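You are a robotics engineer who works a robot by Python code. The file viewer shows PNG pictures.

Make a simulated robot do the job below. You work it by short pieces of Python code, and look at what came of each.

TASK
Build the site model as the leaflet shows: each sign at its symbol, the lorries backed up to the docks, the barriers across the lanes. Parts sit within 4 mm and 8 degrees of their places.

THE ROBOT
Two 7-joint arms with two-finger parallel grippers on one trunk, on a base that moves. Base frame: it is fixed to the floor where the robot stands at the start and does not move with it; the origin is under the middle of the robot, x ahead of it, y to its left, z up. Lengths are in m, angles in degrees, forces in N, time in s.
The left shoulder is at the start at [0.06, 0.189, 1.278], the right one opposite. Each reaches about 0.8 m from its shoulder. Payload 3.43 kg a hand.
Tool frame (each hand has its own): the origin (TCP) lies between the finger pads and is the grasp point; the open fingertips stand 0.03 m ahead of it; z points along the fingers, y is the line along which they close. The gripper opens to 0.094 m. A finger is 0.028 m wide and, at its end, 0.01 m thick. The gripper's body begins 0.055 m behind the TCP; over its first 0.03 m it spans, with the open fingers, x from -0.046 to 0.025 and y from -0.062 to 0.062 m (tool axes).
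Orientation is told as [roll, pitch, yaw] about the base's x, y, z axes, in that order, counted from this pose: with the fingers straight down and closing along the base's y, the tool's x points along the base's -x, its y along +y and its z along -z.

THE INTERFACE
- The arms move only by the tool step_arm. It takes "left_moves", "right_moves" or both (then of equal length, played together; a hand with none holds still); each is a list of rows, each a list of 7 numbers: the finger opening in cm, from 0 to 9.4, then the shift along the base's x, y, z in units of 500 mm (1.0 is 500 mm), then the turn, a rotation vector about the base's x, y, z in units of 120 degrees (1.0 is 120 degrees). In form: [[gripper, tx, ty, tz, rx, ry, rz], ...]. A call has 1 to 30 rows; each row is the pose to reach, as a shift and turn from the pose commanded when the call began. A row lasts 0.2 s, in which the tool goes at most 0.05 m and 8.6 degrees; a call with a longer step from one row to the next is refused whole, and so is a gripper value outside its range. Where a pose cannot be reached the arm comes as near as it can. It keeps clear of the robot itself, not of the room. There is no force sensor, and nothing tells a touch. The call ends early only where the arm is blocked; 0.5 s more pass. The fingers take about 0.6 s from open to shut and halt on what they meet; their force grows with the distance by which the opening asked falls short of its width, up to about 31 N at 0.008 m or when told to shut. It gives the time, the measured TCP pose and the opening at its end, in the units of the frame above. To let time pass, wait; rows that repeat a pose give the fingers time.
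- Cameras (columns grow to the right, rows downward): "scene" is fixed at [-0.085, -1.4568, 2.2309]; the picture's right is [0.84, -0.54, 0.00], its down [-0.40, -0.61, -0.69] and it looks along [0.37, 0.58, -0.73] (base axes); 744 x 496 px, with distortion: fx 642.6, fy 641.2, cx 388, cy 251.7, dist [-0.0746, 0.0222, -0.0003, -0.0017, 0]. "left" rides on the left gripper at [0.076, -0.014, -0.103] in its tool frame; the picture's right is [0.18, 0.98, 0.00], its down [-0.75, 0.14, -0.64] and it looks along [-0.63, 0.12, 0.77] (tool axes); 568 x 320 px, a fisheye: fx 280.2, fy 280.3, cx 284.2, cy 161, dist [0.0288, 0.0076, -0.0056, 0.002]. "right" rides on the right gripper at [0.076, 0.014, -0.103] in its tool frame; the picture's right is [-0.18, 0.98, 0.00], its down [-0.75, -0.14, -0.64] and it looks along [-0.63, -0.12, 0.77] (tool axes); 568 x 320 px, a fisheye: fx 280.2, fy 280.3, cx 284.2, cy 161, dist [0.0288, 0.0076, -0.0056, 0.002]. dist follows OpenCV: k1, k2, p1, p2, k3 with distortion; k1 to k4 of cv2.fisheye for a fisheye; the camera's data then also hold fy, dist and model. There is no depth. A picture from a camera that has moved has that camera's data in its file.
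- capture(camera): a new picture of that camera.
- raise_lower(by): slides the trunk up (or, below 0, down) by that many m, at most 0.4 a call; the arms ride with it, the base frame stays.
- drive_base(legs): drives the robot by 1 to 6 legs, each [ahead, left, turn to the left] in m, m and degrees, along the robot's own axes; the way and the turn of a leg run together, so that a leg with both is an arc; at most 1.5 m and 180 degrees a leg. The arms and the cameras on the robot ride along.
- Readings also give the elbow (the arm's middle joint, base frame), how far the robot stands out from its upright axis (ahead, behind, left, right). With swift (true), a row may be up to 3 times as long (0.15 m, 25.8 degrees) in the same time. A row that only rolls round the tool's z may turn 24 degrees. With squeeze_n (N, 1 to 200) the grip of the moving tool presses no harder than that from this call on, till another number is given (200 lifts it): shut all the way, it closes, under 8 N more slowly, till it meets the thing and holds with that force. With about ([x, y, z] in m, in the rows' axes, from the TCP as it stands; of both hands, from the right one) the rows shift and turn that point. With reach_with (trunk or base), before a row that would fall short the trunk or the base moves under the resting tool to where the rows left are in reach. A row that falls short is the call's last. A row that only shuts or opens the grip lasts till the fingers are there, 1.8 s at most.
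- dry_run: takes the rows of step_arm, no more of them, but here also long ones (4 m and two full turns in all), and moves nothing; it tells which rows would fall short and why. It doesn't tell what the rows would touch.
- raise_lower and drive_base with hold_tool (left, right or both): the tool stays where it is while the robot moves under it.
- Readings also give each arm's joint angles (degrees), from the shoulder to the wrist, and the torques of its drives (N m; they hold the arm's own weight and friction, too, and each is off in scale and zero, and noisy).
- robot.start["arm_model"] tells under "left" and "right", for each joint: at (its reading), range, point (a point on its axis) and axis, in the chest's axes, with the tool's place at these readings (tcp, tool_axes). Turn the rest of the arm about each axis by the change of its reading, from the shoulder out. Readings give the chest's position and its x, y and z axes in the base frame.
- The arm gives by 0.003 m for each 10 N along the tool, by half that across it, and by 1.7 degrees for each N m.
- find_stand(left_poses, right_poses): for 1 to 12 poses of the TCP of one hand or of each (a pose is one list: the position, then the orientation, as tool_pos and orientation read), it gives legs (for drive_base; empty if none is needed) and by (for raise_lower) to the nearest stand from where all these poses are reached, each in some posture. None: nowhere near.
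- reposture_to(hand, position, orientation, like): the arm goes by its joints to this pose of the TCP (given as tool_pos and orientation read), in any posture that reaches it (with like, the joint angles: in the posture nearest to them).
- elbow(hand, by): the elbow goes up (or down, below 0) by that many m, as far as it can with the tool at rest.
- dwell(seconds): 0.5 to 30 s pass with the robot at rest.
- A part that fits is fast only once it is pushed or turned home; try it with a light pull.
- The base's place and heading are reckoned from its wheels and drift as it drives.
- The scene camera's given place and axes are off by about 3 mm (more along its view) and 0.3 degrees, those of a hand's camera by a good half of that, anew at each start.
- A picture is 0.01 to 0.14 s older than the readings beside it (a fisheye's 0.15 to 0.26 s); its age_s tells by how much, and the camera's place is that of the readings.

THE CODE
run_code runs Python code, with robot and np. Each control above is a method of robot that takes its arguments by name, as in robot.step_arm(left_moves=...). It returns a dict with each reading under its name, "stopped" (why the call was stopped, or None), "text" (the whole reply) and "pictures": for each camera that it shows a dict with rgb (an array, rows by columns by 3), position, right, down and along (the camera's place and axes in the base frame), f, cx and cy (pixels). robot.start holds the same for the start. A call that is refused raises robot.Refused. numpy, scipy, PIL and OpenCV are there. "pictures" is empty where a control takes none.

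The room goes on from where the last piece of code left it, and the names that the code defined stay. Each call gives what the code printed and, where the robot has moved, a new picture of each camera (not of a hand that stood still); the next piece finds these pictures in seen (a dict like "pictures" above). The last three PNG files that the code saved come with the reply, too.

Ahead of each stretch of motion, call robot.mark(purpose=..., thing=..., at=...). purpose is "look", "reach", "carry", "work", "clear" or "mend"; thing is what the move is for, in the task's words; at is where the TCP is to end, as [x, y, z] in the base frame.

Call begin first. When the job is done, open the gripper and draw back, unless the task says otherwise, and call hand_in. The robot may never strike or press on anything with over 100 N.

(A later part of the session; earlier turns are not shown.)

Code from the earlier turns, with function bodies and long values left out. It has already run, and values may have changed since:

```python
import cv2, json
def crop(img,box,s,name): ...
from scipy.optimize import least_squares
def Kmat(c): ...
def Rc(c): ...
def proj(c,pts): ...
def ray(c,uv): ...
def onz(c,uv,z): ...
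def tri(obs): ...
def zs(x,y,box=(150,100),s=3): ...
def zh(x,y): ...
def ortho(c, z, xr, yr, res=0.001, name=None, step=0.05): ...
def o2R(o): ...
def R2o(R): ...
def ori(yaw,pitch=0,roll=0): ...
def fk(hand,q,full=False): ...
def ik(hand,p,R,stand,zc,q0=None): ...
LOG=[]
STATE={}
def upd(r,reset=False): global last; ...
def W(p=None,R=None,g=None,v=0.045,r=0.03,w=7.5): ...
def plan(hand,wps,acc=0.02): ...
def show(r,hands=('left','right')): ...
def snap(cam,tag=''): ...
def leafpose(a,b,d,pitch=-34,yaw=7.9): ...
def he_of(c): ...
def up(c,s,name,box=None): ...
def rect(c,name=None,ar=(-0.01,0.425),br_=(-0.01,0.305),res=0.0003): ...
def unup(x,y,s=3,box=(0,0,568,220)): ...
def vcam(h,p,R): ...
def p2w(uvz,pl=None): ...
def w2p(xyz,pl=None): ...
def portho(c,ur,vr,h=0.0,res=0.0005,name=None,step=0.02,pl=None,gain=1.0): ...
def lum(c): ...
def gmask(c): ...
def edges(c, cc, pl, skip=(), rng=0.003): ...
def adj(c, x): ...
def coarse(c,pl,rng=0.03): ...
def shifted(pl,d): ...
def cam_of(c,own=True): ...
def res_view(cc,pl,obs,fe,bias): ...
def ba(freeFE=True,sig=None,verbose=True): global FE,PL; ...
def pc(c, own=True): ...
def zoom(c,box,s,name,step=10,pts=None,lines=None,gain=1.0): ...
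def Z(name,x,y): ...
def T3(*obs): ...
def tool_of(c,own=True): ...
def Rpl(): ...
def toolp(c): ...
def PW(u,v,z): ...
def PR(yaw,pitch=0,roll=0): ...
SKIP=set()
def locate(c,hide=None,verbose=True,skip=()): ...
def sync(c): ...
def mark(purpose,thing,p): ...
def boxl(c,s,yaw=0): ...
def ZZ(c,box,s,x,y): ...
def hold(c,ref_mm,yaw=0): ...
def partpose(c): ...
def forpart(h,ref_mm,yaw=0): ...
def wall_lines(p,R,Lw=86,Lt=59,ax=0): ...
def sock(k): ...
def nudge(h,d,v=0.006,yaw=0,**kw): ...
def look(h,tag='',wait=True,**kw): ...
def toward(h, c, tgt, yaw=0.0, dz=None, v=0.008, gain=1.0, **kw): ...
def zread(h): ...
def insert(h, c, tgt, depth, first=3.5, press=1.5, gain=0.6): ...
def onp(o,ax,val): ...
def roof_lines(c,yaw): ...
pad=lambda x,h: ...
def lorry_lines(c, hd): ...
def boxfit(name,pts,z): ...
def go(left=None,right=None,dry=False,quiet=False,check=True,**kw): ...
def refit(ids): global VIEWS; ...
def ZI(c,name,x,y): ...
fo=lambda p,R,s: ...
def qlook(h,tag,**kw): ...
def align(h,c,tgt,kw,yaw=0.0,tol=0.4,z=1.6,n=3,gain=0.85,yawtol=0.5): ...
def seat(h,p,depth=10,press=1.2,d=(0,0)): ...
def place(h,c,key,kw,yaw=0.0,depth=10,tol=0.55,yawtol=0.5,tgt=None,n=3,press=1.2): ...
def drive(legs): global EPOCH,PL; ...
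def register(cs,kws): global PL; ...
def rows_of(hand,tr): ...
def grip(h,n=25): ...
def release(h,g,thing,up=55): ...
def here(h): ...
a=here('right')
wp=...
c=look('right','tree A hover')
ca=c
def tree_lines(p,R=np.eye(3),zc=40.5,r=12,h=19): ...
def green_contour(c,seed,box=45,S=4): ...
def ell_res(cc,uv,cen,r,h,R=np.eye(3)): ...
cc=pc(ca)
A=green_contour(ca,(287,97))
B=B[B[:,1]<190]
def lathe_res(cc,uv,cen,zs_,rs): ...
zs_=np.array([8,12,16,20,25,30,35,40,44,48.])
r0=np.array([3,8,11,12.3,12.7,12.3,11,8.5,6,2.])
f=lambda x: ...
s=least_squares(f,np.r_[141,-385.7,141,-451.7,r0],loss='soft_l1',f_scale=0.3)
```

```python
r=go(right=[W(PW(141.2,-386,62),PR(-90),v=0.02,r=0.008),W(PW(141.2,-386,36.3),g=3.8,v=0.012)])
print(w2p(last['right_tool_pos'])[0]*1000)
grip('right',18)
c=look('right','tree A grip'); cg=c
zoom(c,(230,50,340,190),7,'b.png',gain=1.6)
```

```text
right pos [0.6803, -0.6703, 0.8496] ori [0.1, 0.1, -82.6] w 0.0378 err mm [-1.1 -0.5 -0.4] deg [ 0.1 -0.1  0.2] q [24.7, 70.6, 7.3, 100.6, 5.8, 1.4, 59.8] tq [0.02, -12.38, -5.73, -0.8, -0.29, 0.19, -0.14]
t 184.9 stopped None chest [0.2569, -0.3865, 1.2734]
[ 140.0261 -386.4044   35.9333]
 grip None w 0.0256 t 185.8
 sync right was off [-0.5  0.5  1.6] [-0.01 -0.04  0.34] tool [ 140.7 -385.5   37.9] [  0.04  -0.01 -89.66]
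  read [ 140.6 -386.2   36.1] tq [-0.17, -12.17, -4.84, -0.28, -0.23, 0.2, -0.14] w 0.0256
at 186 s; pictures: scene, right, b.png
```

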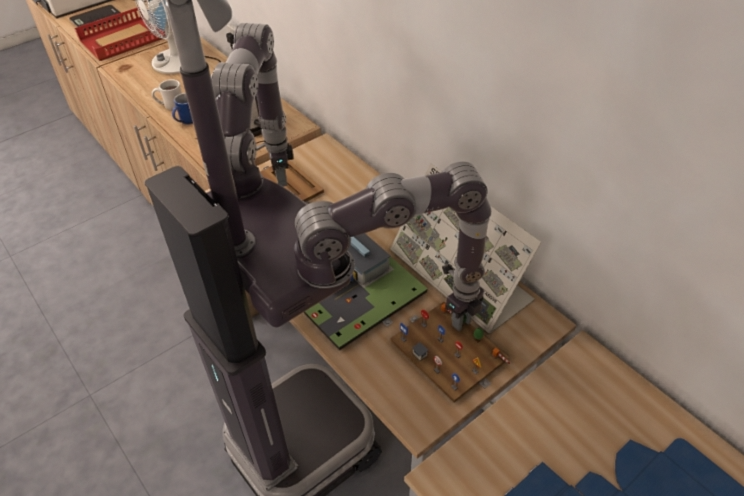

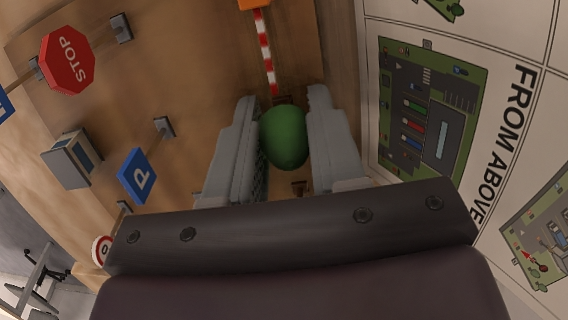

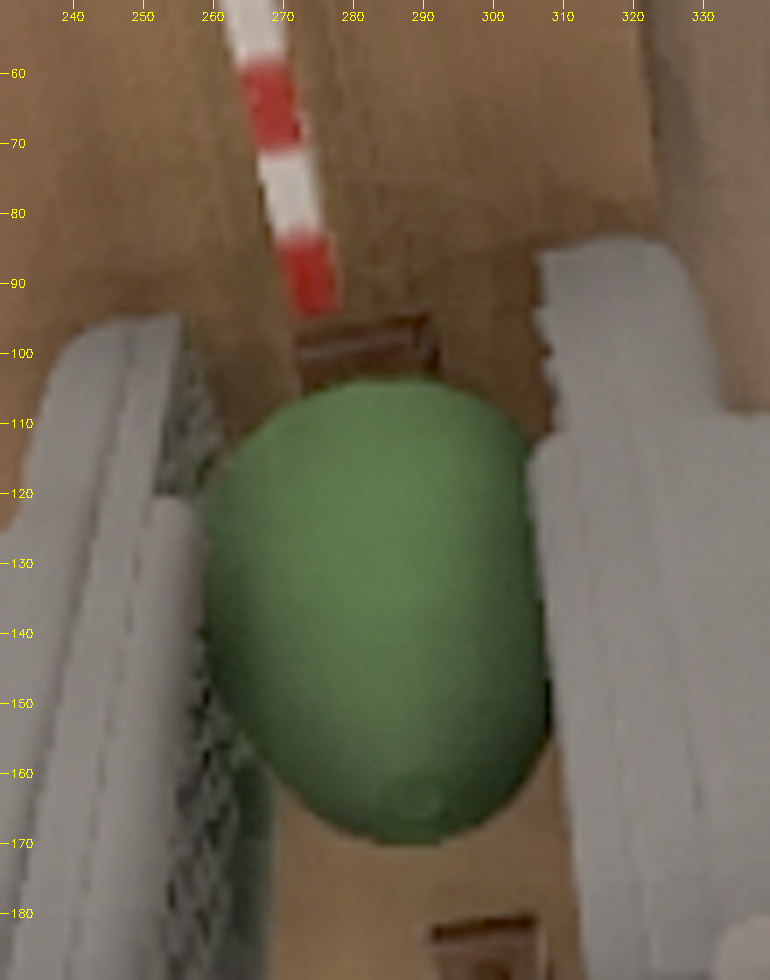

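```python
print('foot top front',onp(Z('b.png',302,362),2,0),onp(Z('b.png',420,340),2,0),'tip',onp(Z('b.png',412,796),2,50))
hold(cg,(141.0,-386,-9.5),0)
a=here('right')
mark('carry','tree',PW(126.8,-206.1,37))
r=go(right=[W(PW(a[0],a[1],56),v=0.01,r=0.0),W(PW(a[0],a[1],95),v=0.03,r=0.025),W(PW(126.8,-206.1,92),r=0.025),W(PW(126.8,-206.1,58),v=0.015)])
TK=dict(hide=[[(255,85),(310,85),(315,175),(255,175)]],skip=['tree1'])
c=look('right','hover tree A',**TK); p,R=partpose(c)
zoom(c,(240,55,330,185),7,'a.png',gain=1.6,lines=boxl(p+R@[0,0,5],(10.4,10.4,10),R)+sock('tree1'))
zoom(c,(255,70,310,125),16,'b.png',gain=1.6)
```

```text
foot top front [ 134.91 -381.15    0.  ] [ 144.51 -380.88    0.  ] tip [ 142.39 -385.48   50.  ]
 held at [-0.5  0.3 47.4] [0.04 0.01 0.34]
right pos [0.6455, -0.4951, 0.8715] ori [0.1, 0.0, -82.6] w 0.0255 err mm [ 0.8 -2.1 -0.2] deg [ 0.  -0.1 -0.1] q [-5.4, 59.2, 20.0, 105.2, -0.4, -4.7, 96.0] tq [0.31, -11.33, -5.31, -0.42, -0.19, 0.15, -0.16]
t 189.4 stopped None chest [0.2575, -0.3861, 1.2736]
 locate 107 16 ['barR', 'stop', 'tree2', 'tri'] rms 0.09 [-0.6  0.   0.5] [ 0.02  0.06 -0.01]
 sync right was off [ 1.  -1.9 -0. ] [-0.03 -0.12 -0.12] tool [ 127.8 -208.    58. ] [  0.16  -0.04 -89.78]
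  read [ 127.3 -208.1   57.8] tq [-0.1, -11.69, -5.04, -0.3, -0.27, 0.11, -0.16] w 0.0255
 part at [ 128.25 -208.58   10.55] [-0.03 -0.12 -0.12]
at 190 s; pictures: scene, right, a.png, b.png
```

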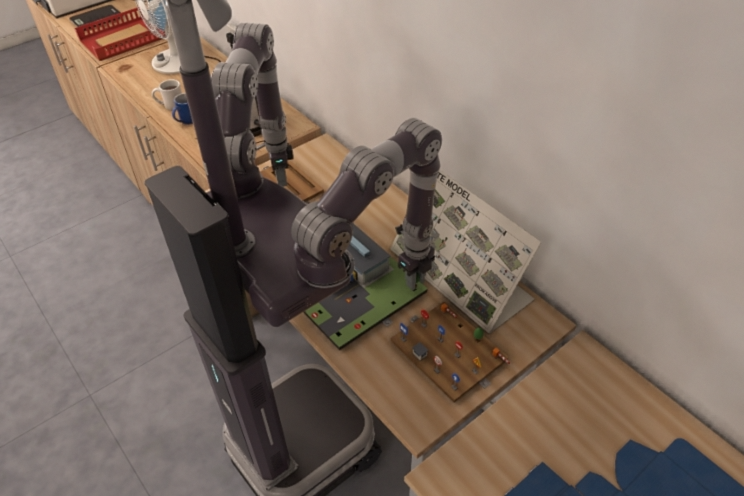

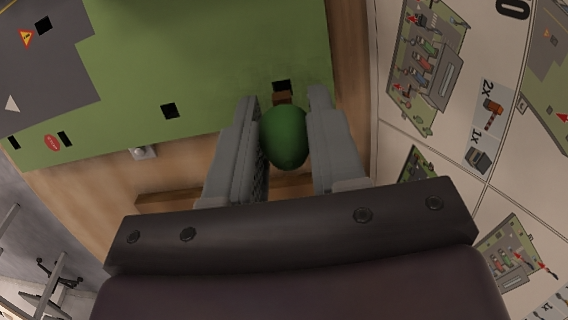

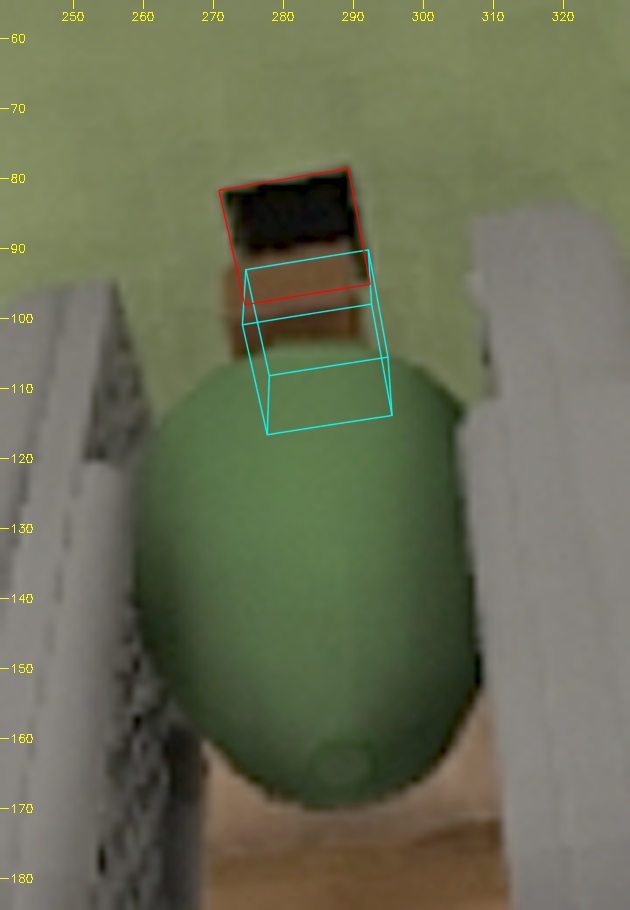

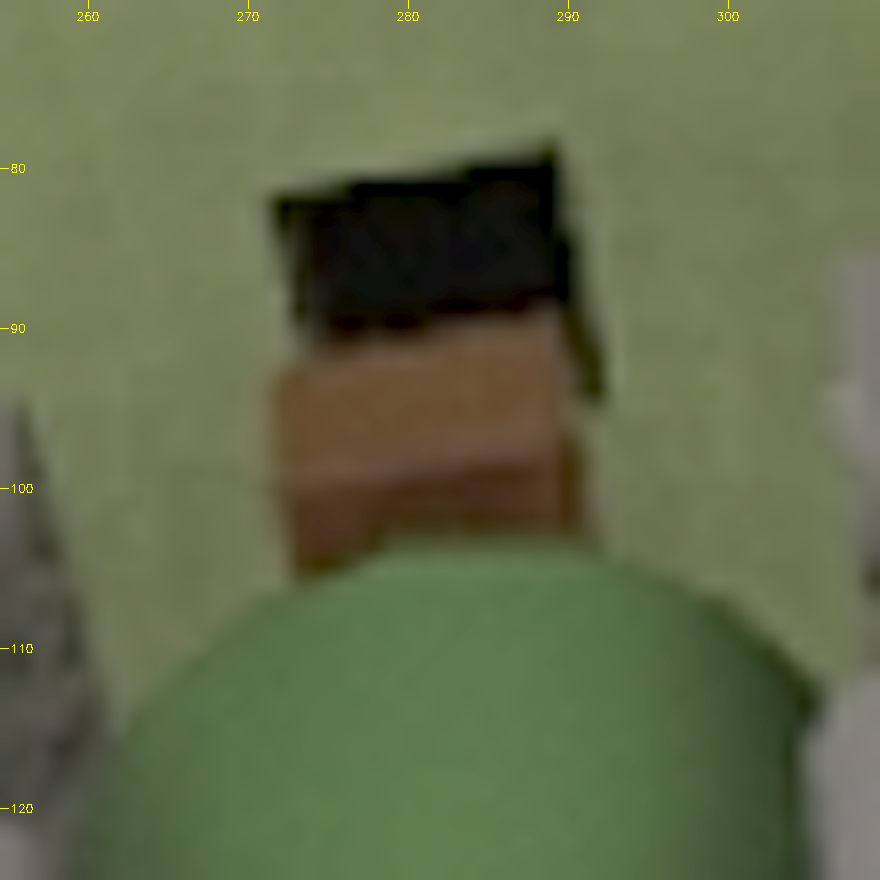

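```python
q,Rq=toolp(c)
for tz in (45.5,46.5,47.4):
    zb=q[2]*1000-tz
    a,b=onp(Z('b.png',276,358),2,zb),onp(Z('b.png',560,305),2,zb); a2,b2=onp(Z('b.png',275,490),2,zb+10),onp(Z('b.png',562,452),2,zb+10)
    print(tz,'bottom',a,b,'top',a2,b2,'tip',onp(Z('a.png',340,762),2,zb+59.5))
```

```text
45.5 bottom [ 121.83 -201.42   12.49] [ 132.27 -201.2    12.49] top [ 122.08 -201.67   22.49] [ 131.99 -202.02   22.49] tip [ 129.63 -206.46   71.99]
46.5 bottom [ 121.7  -201.89   11.49] [ 132.21 -201.66   11.49] top [ 121.95 -202.18   21.49] [ 131.93 -202.53   21.49] tip [ 129.5  -207.3    70.99]
47.4 bottom [ 121.58 -202.31   10.59] [ 132.15 -202.08   10.59] top [ 121.82 -202.63   20.59] [ 131.87 -202.98   20.59] tip [ 129.39 -208.06   70.09]
at 190 s; pictures: none, as the robot has not moved
```

```python
hold(c,(126.9,-207.4,11.0),0)
c,p=place('right',c,'tree1',TK,yawtol=2,tol=0.6,press=0.8)
zoom(c,(240,55,330,185),7,'a.png',gain=1.6,lines=sock('tree1'))
```

```text
held at [ 0.7 -1.  47. ] [0.16 0.04 0.22]
 move [-0.13  1.15 -9.  ] 0.0
 [108] part [ 125.97 -205.13    1.31] [-0.06  0.    0.09] edges 16 rms 0.11 tq [-0.43, -11.41, -5.01, -0.08, -0.21, 0.11]
 move [ 0.66 -0.79  0.  ] 0.0
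 [109] part [ 126.16 -205.3     0.52] [-0.   -0.    0.05] edges 15 rms 0.09 tq [-0.05, -11.69, -5.02, 0.02, -0.25, 0.13]
 move [ 0.5  -0.64  0.68] 0.0
 [110] part [ 127.25 -206.08    0.9 ] [-0.02  0.02  0.01] edges 14 rms 0.08 tq [-0.18, -11.7, -5.07, -0.1, -0.3, 0.1]
 went -4.1 of -3.7 [-0.5, -11.54, -4.68, -0.28, -0.36, 0.03, -0.04]
 total -11.9 of -10.9 [-0.01, -10.65, -3.26, 1.21, -0.02, 0.68, -0.21]
 [111] part [ 126.31 -205.41  -10.66] [-0.05 -0.09  0.04] edges 13 rms 0.12 tq [0.26, -10.35, -4.18, 0.21, -0.2, 0.37]
at 195 s; pictures: scene, right, a.png
```

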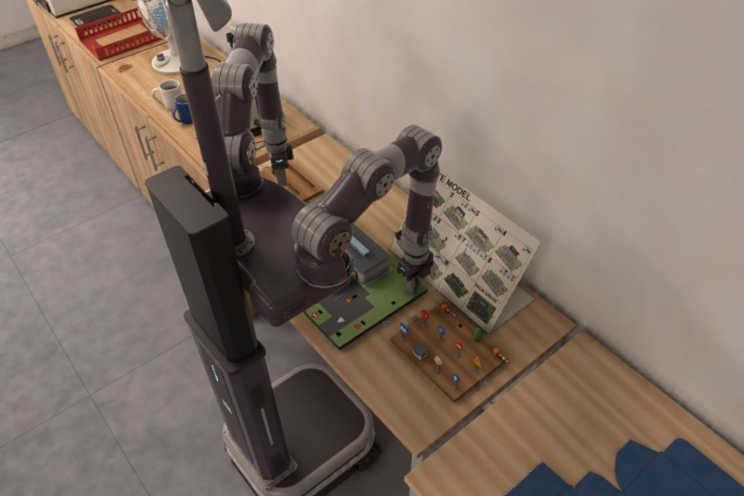

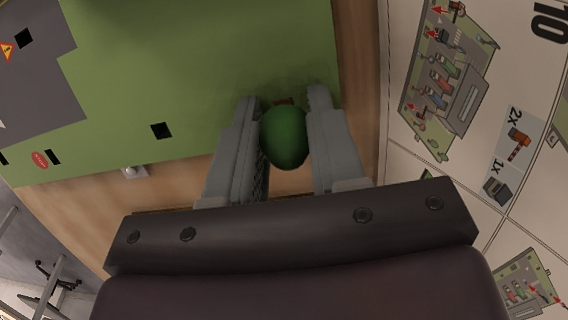

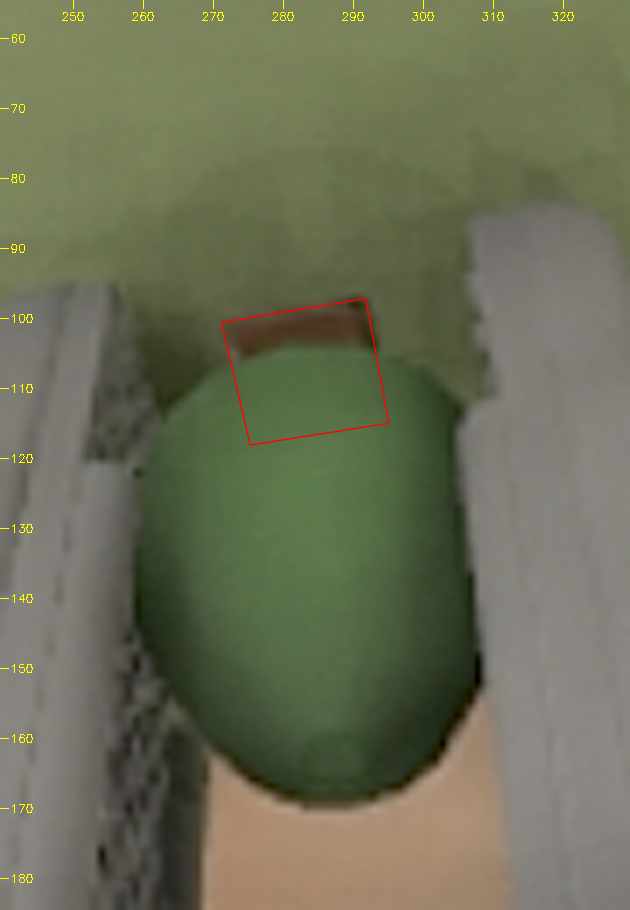

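```python
SKIP.add('tree1')
release('right',4.0,'tree')
a=here('right')
mark('reach','tree',PW(141,-452,37))
r=go(right=[W(PW(a[0],a[1],60),v=0.02,r=0),W(PW(a[0],a[1],102),v=0.035,r=0.015),W(PW(141,-452,100),PR(-90),r=0.015),W(PW(141,-452,78),v=0.02)])
c=look('right','tree B hover'); cb=c
B=green_contour(c,(287,98)); cc=pc(c)
prof=np.array([2.9,6.1,9.3,12.4,12.5,12.7,11.7,9.6,7.8,5.3])
s=least_squares(lambda x:lathe_res(cc,B,x,zs_,prof),[141,-452],loss='soft_l1',f_scale=0.3); print(s.x,np.std(s.fun)); tB=s.x
zoom(c,(240,40,340,150),8,'a.png',gain=1.5,lines=tree_lines((tB[0],tB[1],-9.5)))
```

```text
released 0.0401
right pos [0.6912, -0.7363, 0.8899] ori [-0.2, 0.3, -83.0] w 0.0401 err mm [ 1.8 -1.  -1.8] deg [ 0.3  0.2 -0.2] q [33.6, 63.0, 11.5, 94.4, 1.1, 11.3, 55.9] tq [-0.21, -13.22, -6.06, -1.07, -0.2, 0.17, -0.11]
t 198.9 stopped None chest [0.2573, -0.3868, 1.2722]
 sync right was off [ 2.5 -0.4 -2.5] [ 0.19  0.16 -0.26] tool [ 143.5 -452.4   75.5] [ -0.16   0.19 -90.26]
  read [ 142.6 -453.2   76.2] tq [0.01, -13.38, -6.28, -1.82, -0.22, 0.16, -0.14] w 0.0401
[ 140.0565 -449.89  ] 0.14835616363953244
at 199 s; pictures: scene, right, a.png
```

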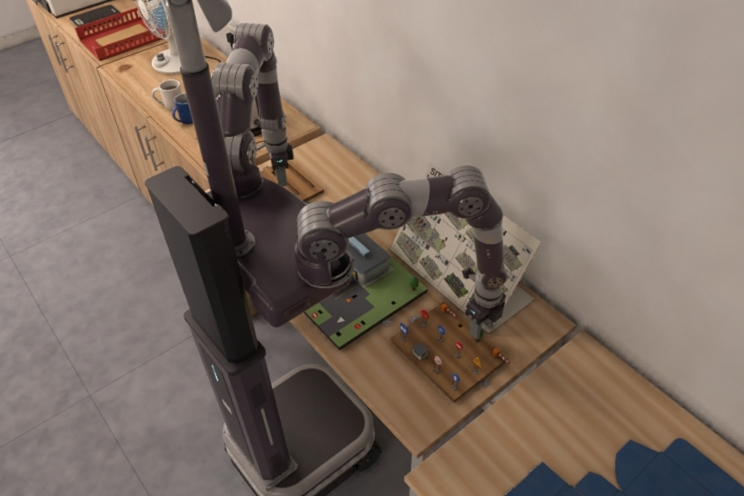

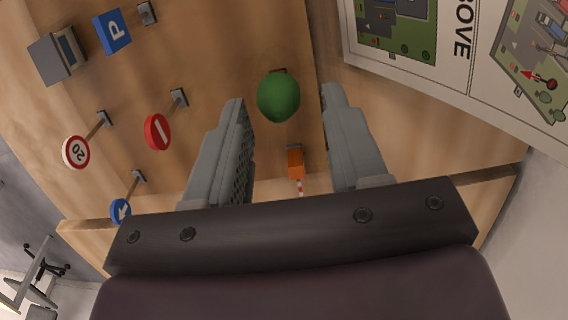

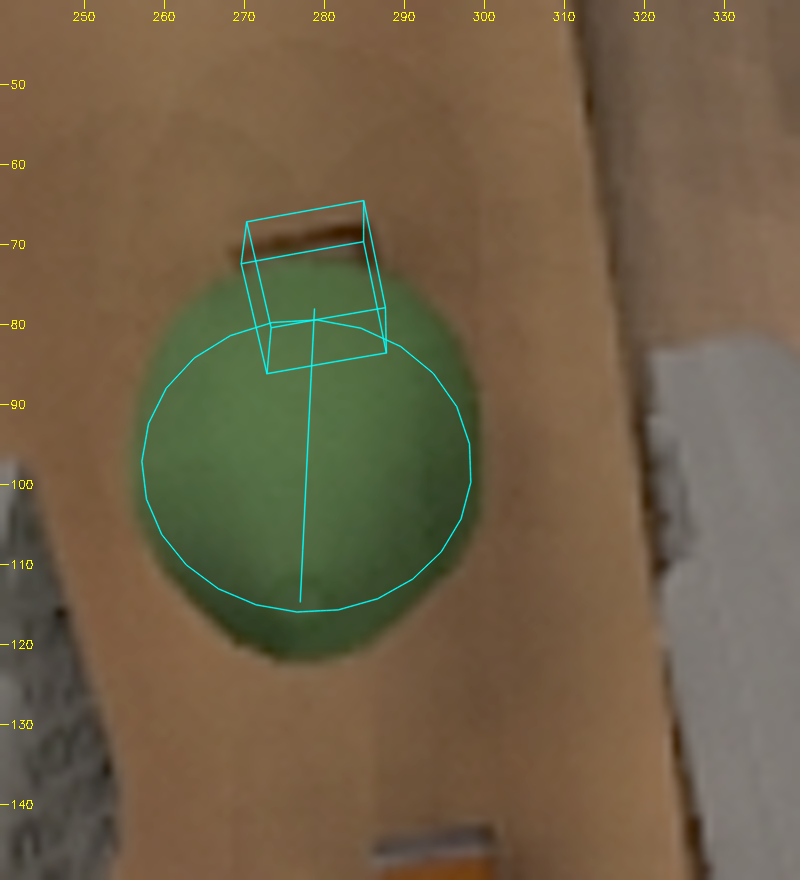

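```python
r=go(right=[W(PW(tB[0]+0.2,tB[1]-0.3,62),PR(-90),v=0.02,r=0.008),W(PW(tB[0]+0.2,tB[1]-0.3,36.6),g=3.8,v=0.012)])
print(w2p(last['right_tool_pos'])[0]*1000)
grip('right',18)
assert 0.022<last['right_width']<0.030
cg=snap('right','tree B grip'); zg=zread('right'); print('z read at grip',zg)
a=here('right')
mark('carry','tree',PW(48.8,-206,37))
r=go(right=[W(PW(a[0],a[1],56),v=0.01,r=0.0),W(PW(a[0],a[1],112),v=0.035,r=0.03),W(PW(100,-310,115),r=0.04),W(PW(49.3,-206,110),r=0.03),W(PW(49.3,-206,58),v=0.015)])
TK=dict(hide=[[(255,85),(310,85),(315,175),(255,175)]],skip=['tree2'])
c=look('right','hover tree B',**TK); p,R=partpose(c)
zoom(c,(240,55,330,185),7,'a.png',gain=1.6,lines=boxl(p+R@[0,0,5],(10.4,10.4,10),R)+sock('tree2'))
zoom(c,(255,70,310,125),16,'b.png',gain=1.6)
```

```text
right pos [0.6853, -0.7338, 0.8531] ori [-0.1, 0.1, -82.6] w 0.0384 err mm [-3.2 -0.2  2.8] deg [0.1 0.1 0.2] q [33.6, 68.4, 12.7, 90.6, 0.8, 8.3, 55.9] tq [-0.08, -13.5, -6.15, -1.37, -0.23, 0.14, -0.12]
t 200.8 stopped None chest [0.2571, -0.3867, 1.2722]
[ 137.076  -450.0326   39.4333]
 grip None w 0.0249 t 201.8
z read at grip 39.233335543135354
right pos [0.5666, -0.5028, 0.8765] ori [0.0, 0.0, -82.7] w 0.0247 err mm [-1.2 -0.2  4.8] deg [0.  0.  0.1] q [-8.4, 56.7, 26.9, 116.4, 0.1, -20.1, 98.5] tq [-0.01, -9.94, -3.76, 1.12, -0.25, 0.16, -0.13]
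t 205.4 stopped None chest [0.258, -0.3861, 1.276]
 locate 114 12 ['barR', 'noentry', 'stop'] rms 0.11 [-1.4 -0.3  0.4] [ 0.01 -0.02  0.  ]
 sync right was off [-1.   1.6  3.4] [-0.09  0.08  0.2 ] tool [  48.3 -204.4   61.4] [ -0.08  -0.09 -89.8 ]
  read [  48.2 -206.2   62.8] tq [-0.01, -9.84, -3.49, 1.21, -0.25, 0.17, -0.14] w 0.0247
 part at [  47.16 -203.82   14.41] [-0.05  0.24 -0.03]
at 206 s; pictures: scene, right, a.png, b.png
```

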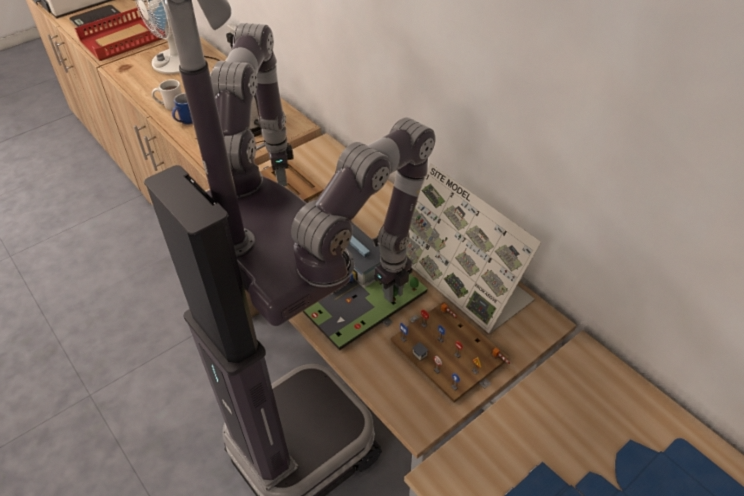

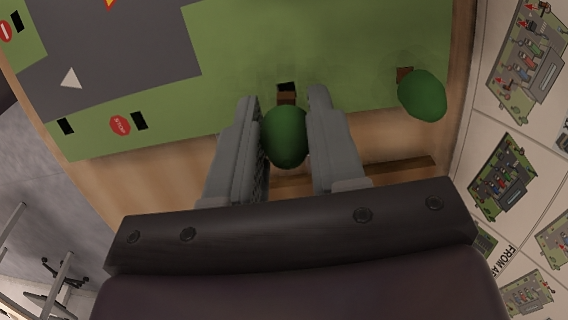

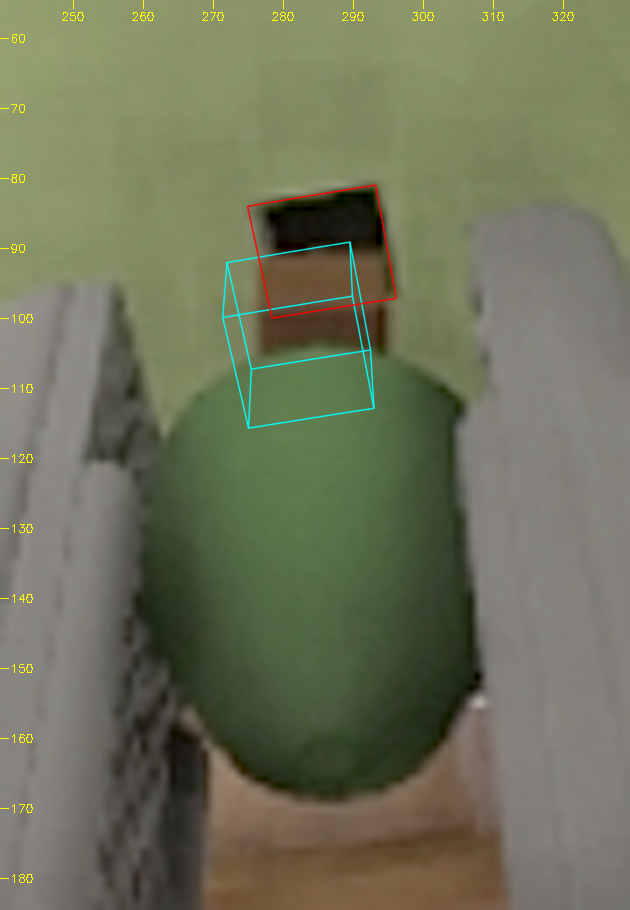

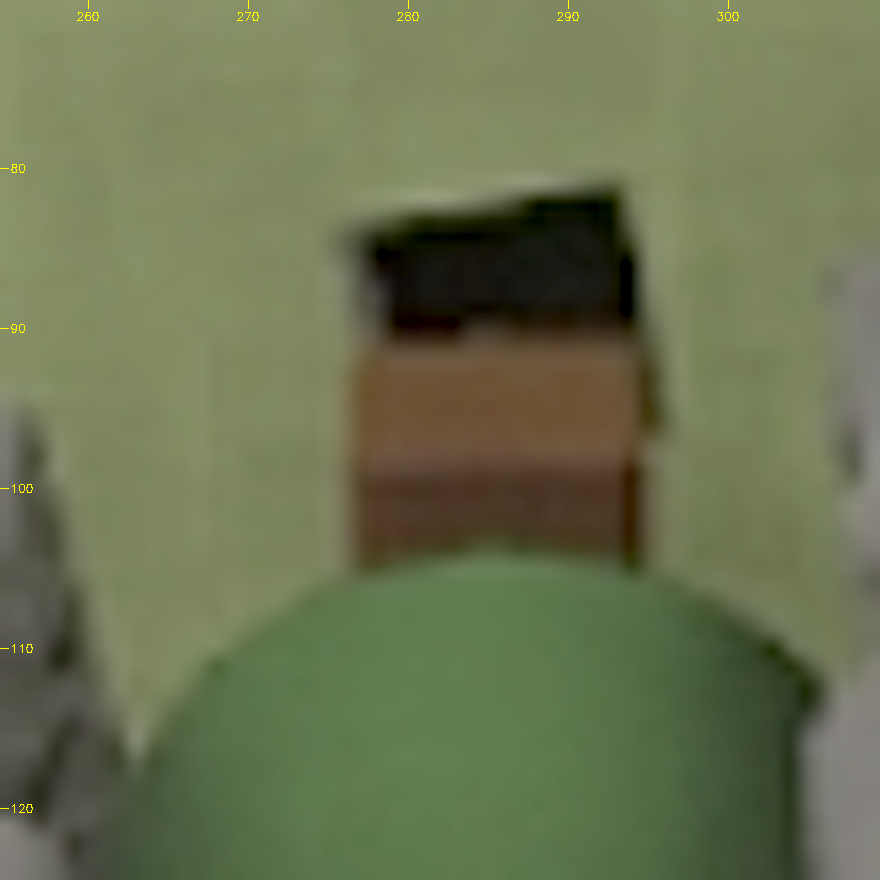

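```python
q,Rq=toolp(c)
for tz in (47,48,49):
    zb=q[2]*1000-tz
    a,b=onp(Z('b.png',355,346),2,zb),onp(Z('b.png',640,335),2,zb); a2,b2=onp(Z('b.png',354,475),2,zb+10),onp(Z('b.png',642,462),2,zb+10)
    ang=lambda a,b:np.degrees(np.arctan2((b-a)[1],(b-a)[0]))
    print(tz,'bottom',a,b,round(ang(a,b),1),'top',a2,b2,round(ang(a2,b2),1),'tip',onp(Z('a.png',326,752),2,zb+59.5))
zoom(cg,(240,55,330,185),7,'c.png',gain=1.6)
```

```text
47 bottom [  44.82 -198.6    14.39] [  55.1  -200.01   14.39] -7.8 top [  44.98 -198.78   24.39] [  54.85 -200.05   24.39] -7.3 tip [  49.26 -203.17   73.89]
48 bottom [  44.7  -199.07   13.39] [  55.05 -200.49   13.39] -7.8 top [  44.86 -199.28   23.39] [  54.8  -200.57   23.39] -7.4 tip [  49.12 -204.     72.89]
49 bottom [  44.58 -199.54   12.39] [  55.   -200.97   12.39] -7.8 top [  44.73 -199.79   22.39] [  54.74 -201.08   22.39] -7.3 tip [  48.97 -204.83   71.89]
at 206 s; pictures: c.png
```

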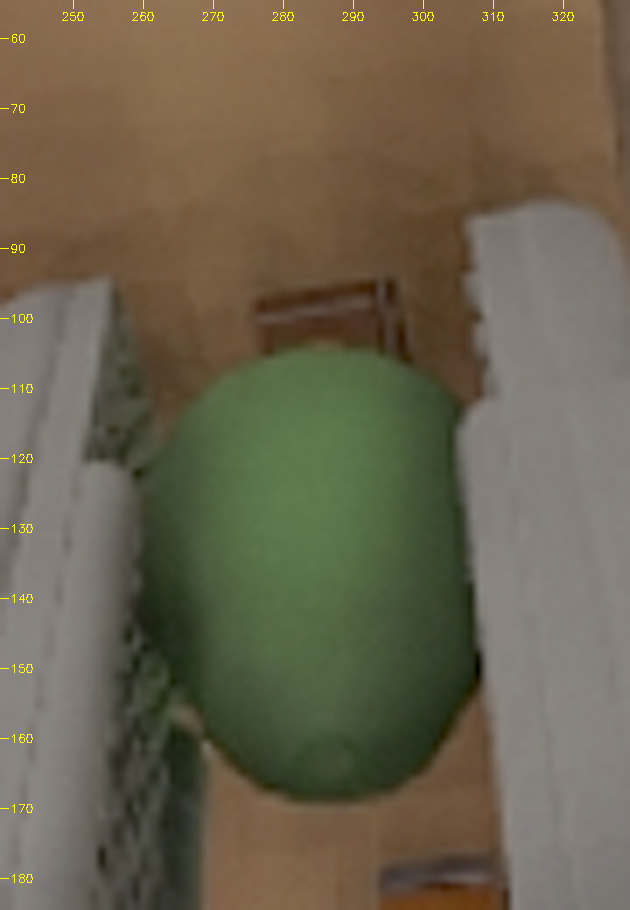

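```python
hold(c,(49.15,-205.2,q[2]*1000-48.5),-7.6)
c,p=place('right',c,'tree2',TK,yawtol=1.5,tol=0.65,press=1.0)
zoom(c,(240,55,330,185),7,'a.png',gain=1.6,lines=sock('tree2'))
```

```text
held at [-0.7  1.  48.5] [-0.08  0.09  0.2 ]
 move [ -0.37  -0.78 -10.89] 7.6
 [115] part [  47.9  -207.35    1.32] [ 0.12 -0.01  0.09] edges 8 rms 0.17 tq [-0.14, -9.99, -3.46, 1.45, -0.22, 0.12]
 move [0.78 1.15 0.  ] 0.0
 [116] part [  48.79 -205.94    1.8 ] [ 0.09 -0.05  0.1 ] edges 8 rms 0.16 tq [-0.23, -9.89, -3.5, 0.97, -0.27, 0.12]
 went -5.6 of -4.6 [0.68, -9.86, -3.16, 1.58, -0.04, 0.14, -0.08]
 total -9.7 of -11.8 [-0.44, -6.7, -2.48, 0.22, -0.29, 0.19, -0.17]
 [117] part [  49.61 -205.34   -8.28] [-0.1  -0.09  0.09] edges 8 rms 0.19 tq [-0.38, -7.9, -2.32, 0.37, -0.25, -0.01]
at 211 s; pictures: scene, right, a.png
```

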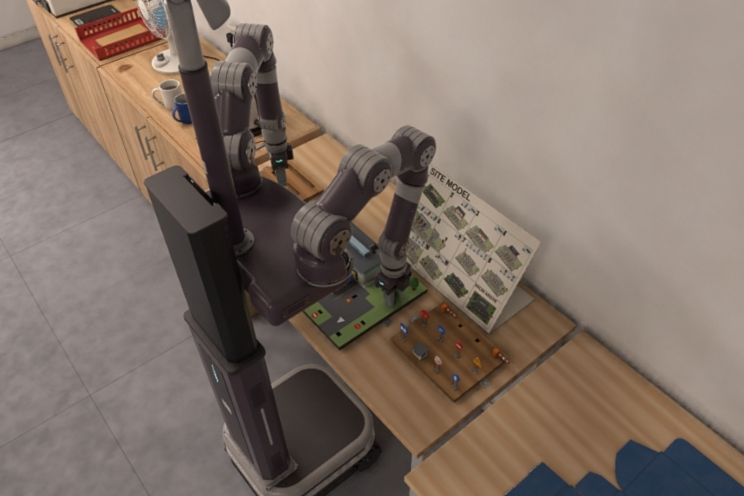

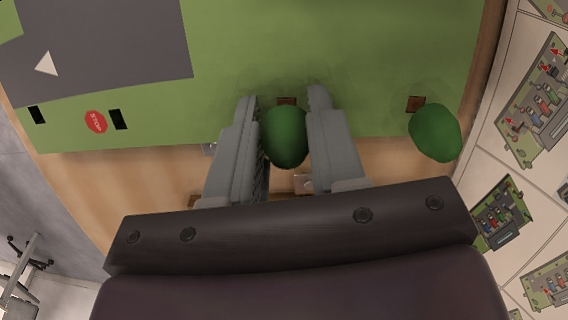

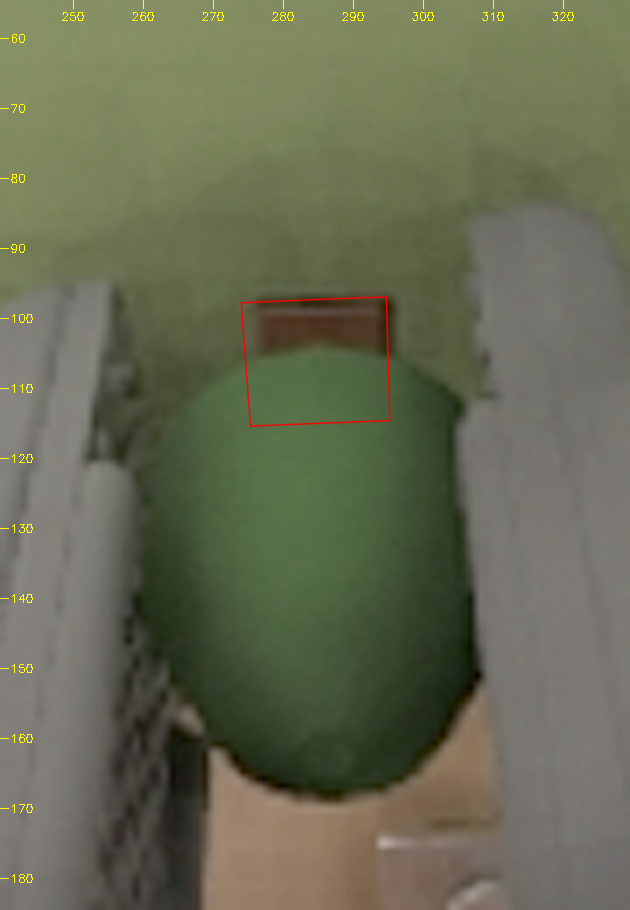

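```python
SKIP.add('tree2')
release('right',4.0,'tree')
a=here('right')
mark('reach','triangle warning sign',PW(65.5,-516.5,46))
r=go(right=[W(PW(a[0],a[1],62),v=0.02,r=0),W(PW(a[0],a[1],118),v=0.035,r=0.018),W(PW(65.5,-516.5,118),PR(-90),g=3.0,r=0.018),W(PW(65.5,-516.5,94),v=0.02)])
c=look('right','tri hover'); cb=c
def sign_lines(p,R=np.eye(3),w=24,zc=54.5,th=5):
    p=np.array(p,float)
    return boxl(p+R@[0,0,5],(8.3,14.4,10),R)+boxl(p+R@[0,0,zc],(th,w,w),R)
zoom(c,(240,30,340,150),8,'a.png',gain=1.5,lines=sign_lines((65.5,-516.5,-9.5)))
zoom(c,(240,30,340,150),8,'b.png',gain=1.5)
```

```text
released 0.0401
right pos [0.6222, -0.8099, 0.9029] ori [0.3, 0.4, -82.8] w 0.031 err mm [-0.4 -1.2 -4.8] deg [ 0.4 -0.2  0. ] q [48.6, 59.4, 13.4, 98.8, 2.8, 8.5, 39.2] tq [-0.49, -13.29, -5.58, -1.29, -0.17, 0.12, -0.13]
t 215.5 stopped None chest [0.2572, -0.3892, 1.2767]
 sync right was off [ 0.8 -0.6 -5.5] [ 0.33 -0.09 -0.05] tool [  66.3 -517.1   88.5] [  0.09   0.33 -90.05]
  read [  65.  -517.6   89.2] tq [-0.17, -12.5, -6.03, -1.65, -0.19, 0.16, -0.2] w 0.031
at 216 s; pictures: scene, right, a.png, b.png
```

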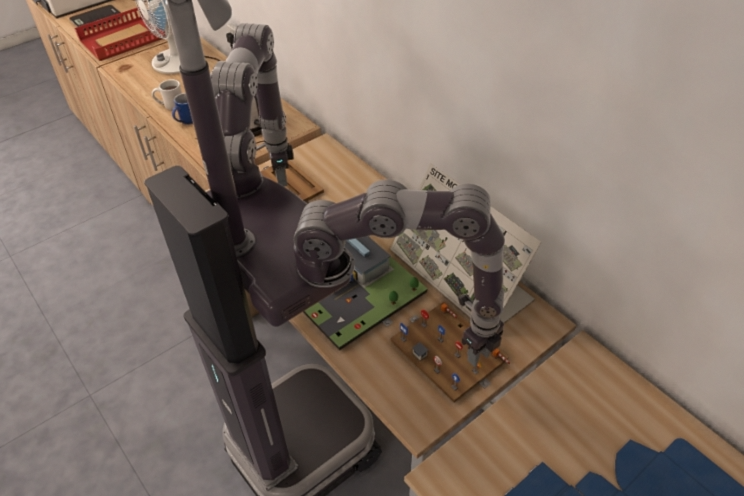

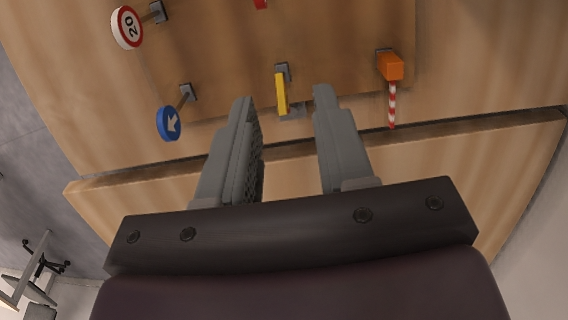

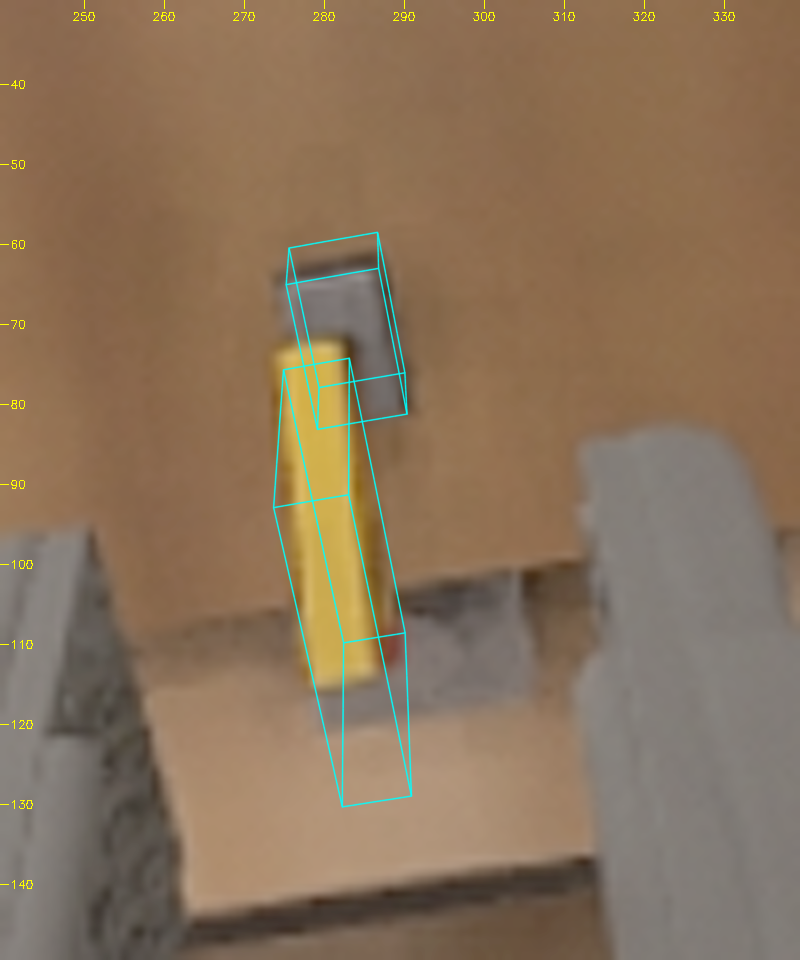

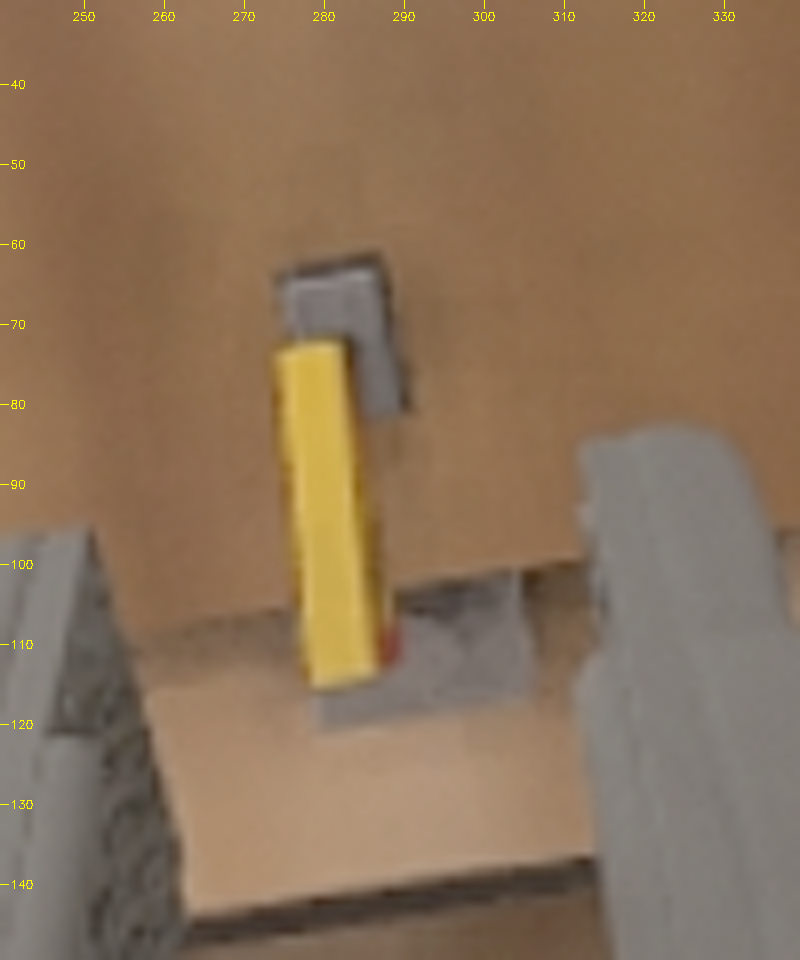

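```python
print('foot',onp(Z('b.png',282,284),2,0),onp(Z('b.png',375,270),2,0),onp(Z('b.png',400,410),2,0))
print('board low corner',onp(Z('b.png',311,346),2,37),'tip',onp(Z('b.png',342,684),2,62))
r=go(right=[W(PW(65.4,-516.4,72),PR(-90),v=0.02,r=0.008),W(PW(65.4,-516.4,42.5),g=2.2,v=0.012)])
c=look('right','tri around'); cb=c
zoom(c,(240,60,340,190),7,'b.png',gain=1.5)
```

```text
foot [  60.98 -509.4     0.  ] [  69.32 -509.62    0.  ] [  69.1  -523.45    0.  ]
board low corner [  65.79 -501.5    37.  ] tip [  65.47 -515.74   62.  ]
right pos [0.6208, -0.8088, 0.8571] ori [0.0, 0.1, -82.9] w 0.0217 err mm [-1.7 -0.2  0.9] deg [ 0.1  0.  -0.1] q [48.5, 66.8, 14.3, 93.1, 1.1, 5.8, 40.9] tq [0.11, -13.01, -5.6, -1.1, -0.24, 0.16, -0.15]
t 217.5 stopped None chest [0.2573, -0.3892, 1.2767]
 sync right was off [-0.4  0.3  1.6] [ 0.05  0.02 -0.07] tool [  65.  -516.1   44.1] [ -0.02   0.05 -90.07]
  read [  63.7 -516.5   43.4] tq [0.0, -13.02, -6.03, -0.98, -0.25, 0.16, -0.14] w 0.0217
at 218 s; pictures: scene, right, b.png
```

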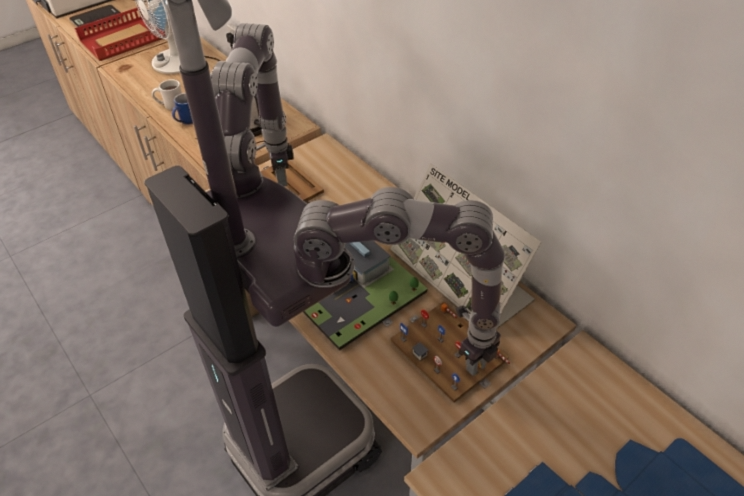

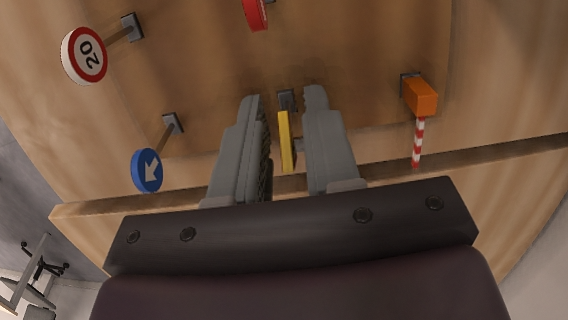

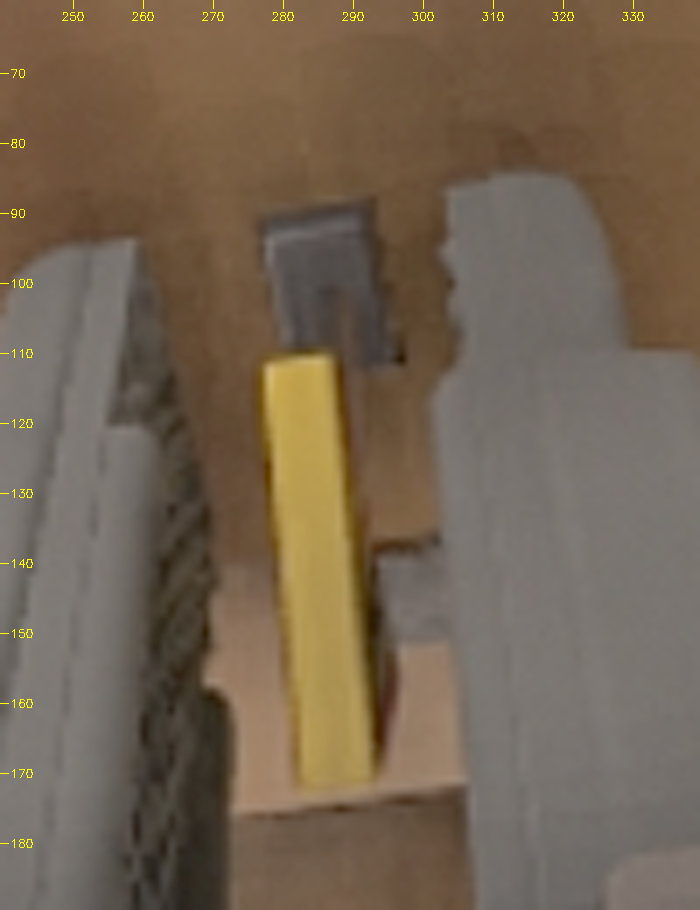

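```python
print('foot',onp(Z('b.png',267,236),2,0),onp(Z('b.png',362,220),2,0),onp(Z('b.png',388,362),2,0))
print('board low corner',onp(Z('b.png',299,357),2,37),'tip',onp(Z('b.png',336,787),2,62))
# two views of the same corners give the heights
c0=LOG[cb['id']-1]
T3((pc(c0),(240+311.5/8-.5,30+346.5/8-.5)),Z('b.png',299,357)); T3((pc(c0),(240+342.5/8-.5,30+684.5/8-.5)),Z('b.png',336,787))
grip('right',20)
assert 0.003<last['right_width']<0.012
hold(cb,(65.2,-516.3,-9.5),0)
a=here('right')
mark('carry','triangle warning sign',PW(-21.1,-117.1,44))
wp=[W(PW(a[0],a[1],62),v=0.01,r=0.0),W(PW(a[0],a[1],128),v=0.035,r=0.025),W(PW(50,-300,130),PR(-55),r=0.08,w=8),W(PW(-21.1,-117.1,122),PR(0),r=0.03,w=8),W(PW(-21.1,-117.1,65),v=0.015)]
r=go(right=wp)
SK=dict(hide=[[(268,75),(300,75),(300,115),(268,115)]],skip=['tri'])
c=look('right','hover tri',**SK); p,R=partpose(c)
zoom(c,(240,55,330,185),7,'a.png',gain=1.6,lines=sign_lines(p,R)[:6]+sock('tri'))
zoom(c,(255,60,310,115),16,'b.png',gain=1.6)
```

```text
foot [  62.28 -510.29    0.  ] [  70.18 -510.28    0.  ] [  70.07 -523.91    0.  ]
board low corner [  66.84 -501.46   37.  ] tip [  66.42 -515.73   62.  ]
[  66.2 -501.8   36.2] [(0.9, -0.1), (-1.2, 0.1)]
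[  65.9 -515.9   61.7] [(0.9, -0.1), (-1.2, 0.1)]
 grip None w 0.0081 t 219.0
 held at [-0.2  0.2 53.6] [-0.02 -0.05 -0.07]
right pos [0.4878, -0.4251, 0.8811] ori [0.1, -0.2, 7.5] w 0.0081 err mm [ 0.9 -1.9  2.4] deg [ 0.1 -0.2  0.3] q [-36.2, 53.4, 34.0, 118.1, 0.2, -25.7, 36.1] tq [-0.03, -9.72, -2.99, 1.89, -0.3, 0.15, -0.19]
t 223.7 stopped None chest [0.2568, -0.3861, 1.2778]
 locate 120 6 ['dock', 'stop'] rms 0.06 [-1.  -0.6  0. ] [ 0.02 -0.04 -0.01]
 sync right was off [ 0.5 -2.6  2.5] [-0.1  -0.24  0.25] tool [ -20.6 -119.7   67.5] [-0.1  -0.24  0.25]
  read [ -20.4 -119.1   67.4] tq [-0.14, -9.36, -2.89, 1.66, -0.27, 0.14, -0.12] w 0.0081
 part at [ -20.14 -119.58   13.88] [-0.29  0.08 90.32]
at 224 s; pictures: scene, right, a.png, b.png
```

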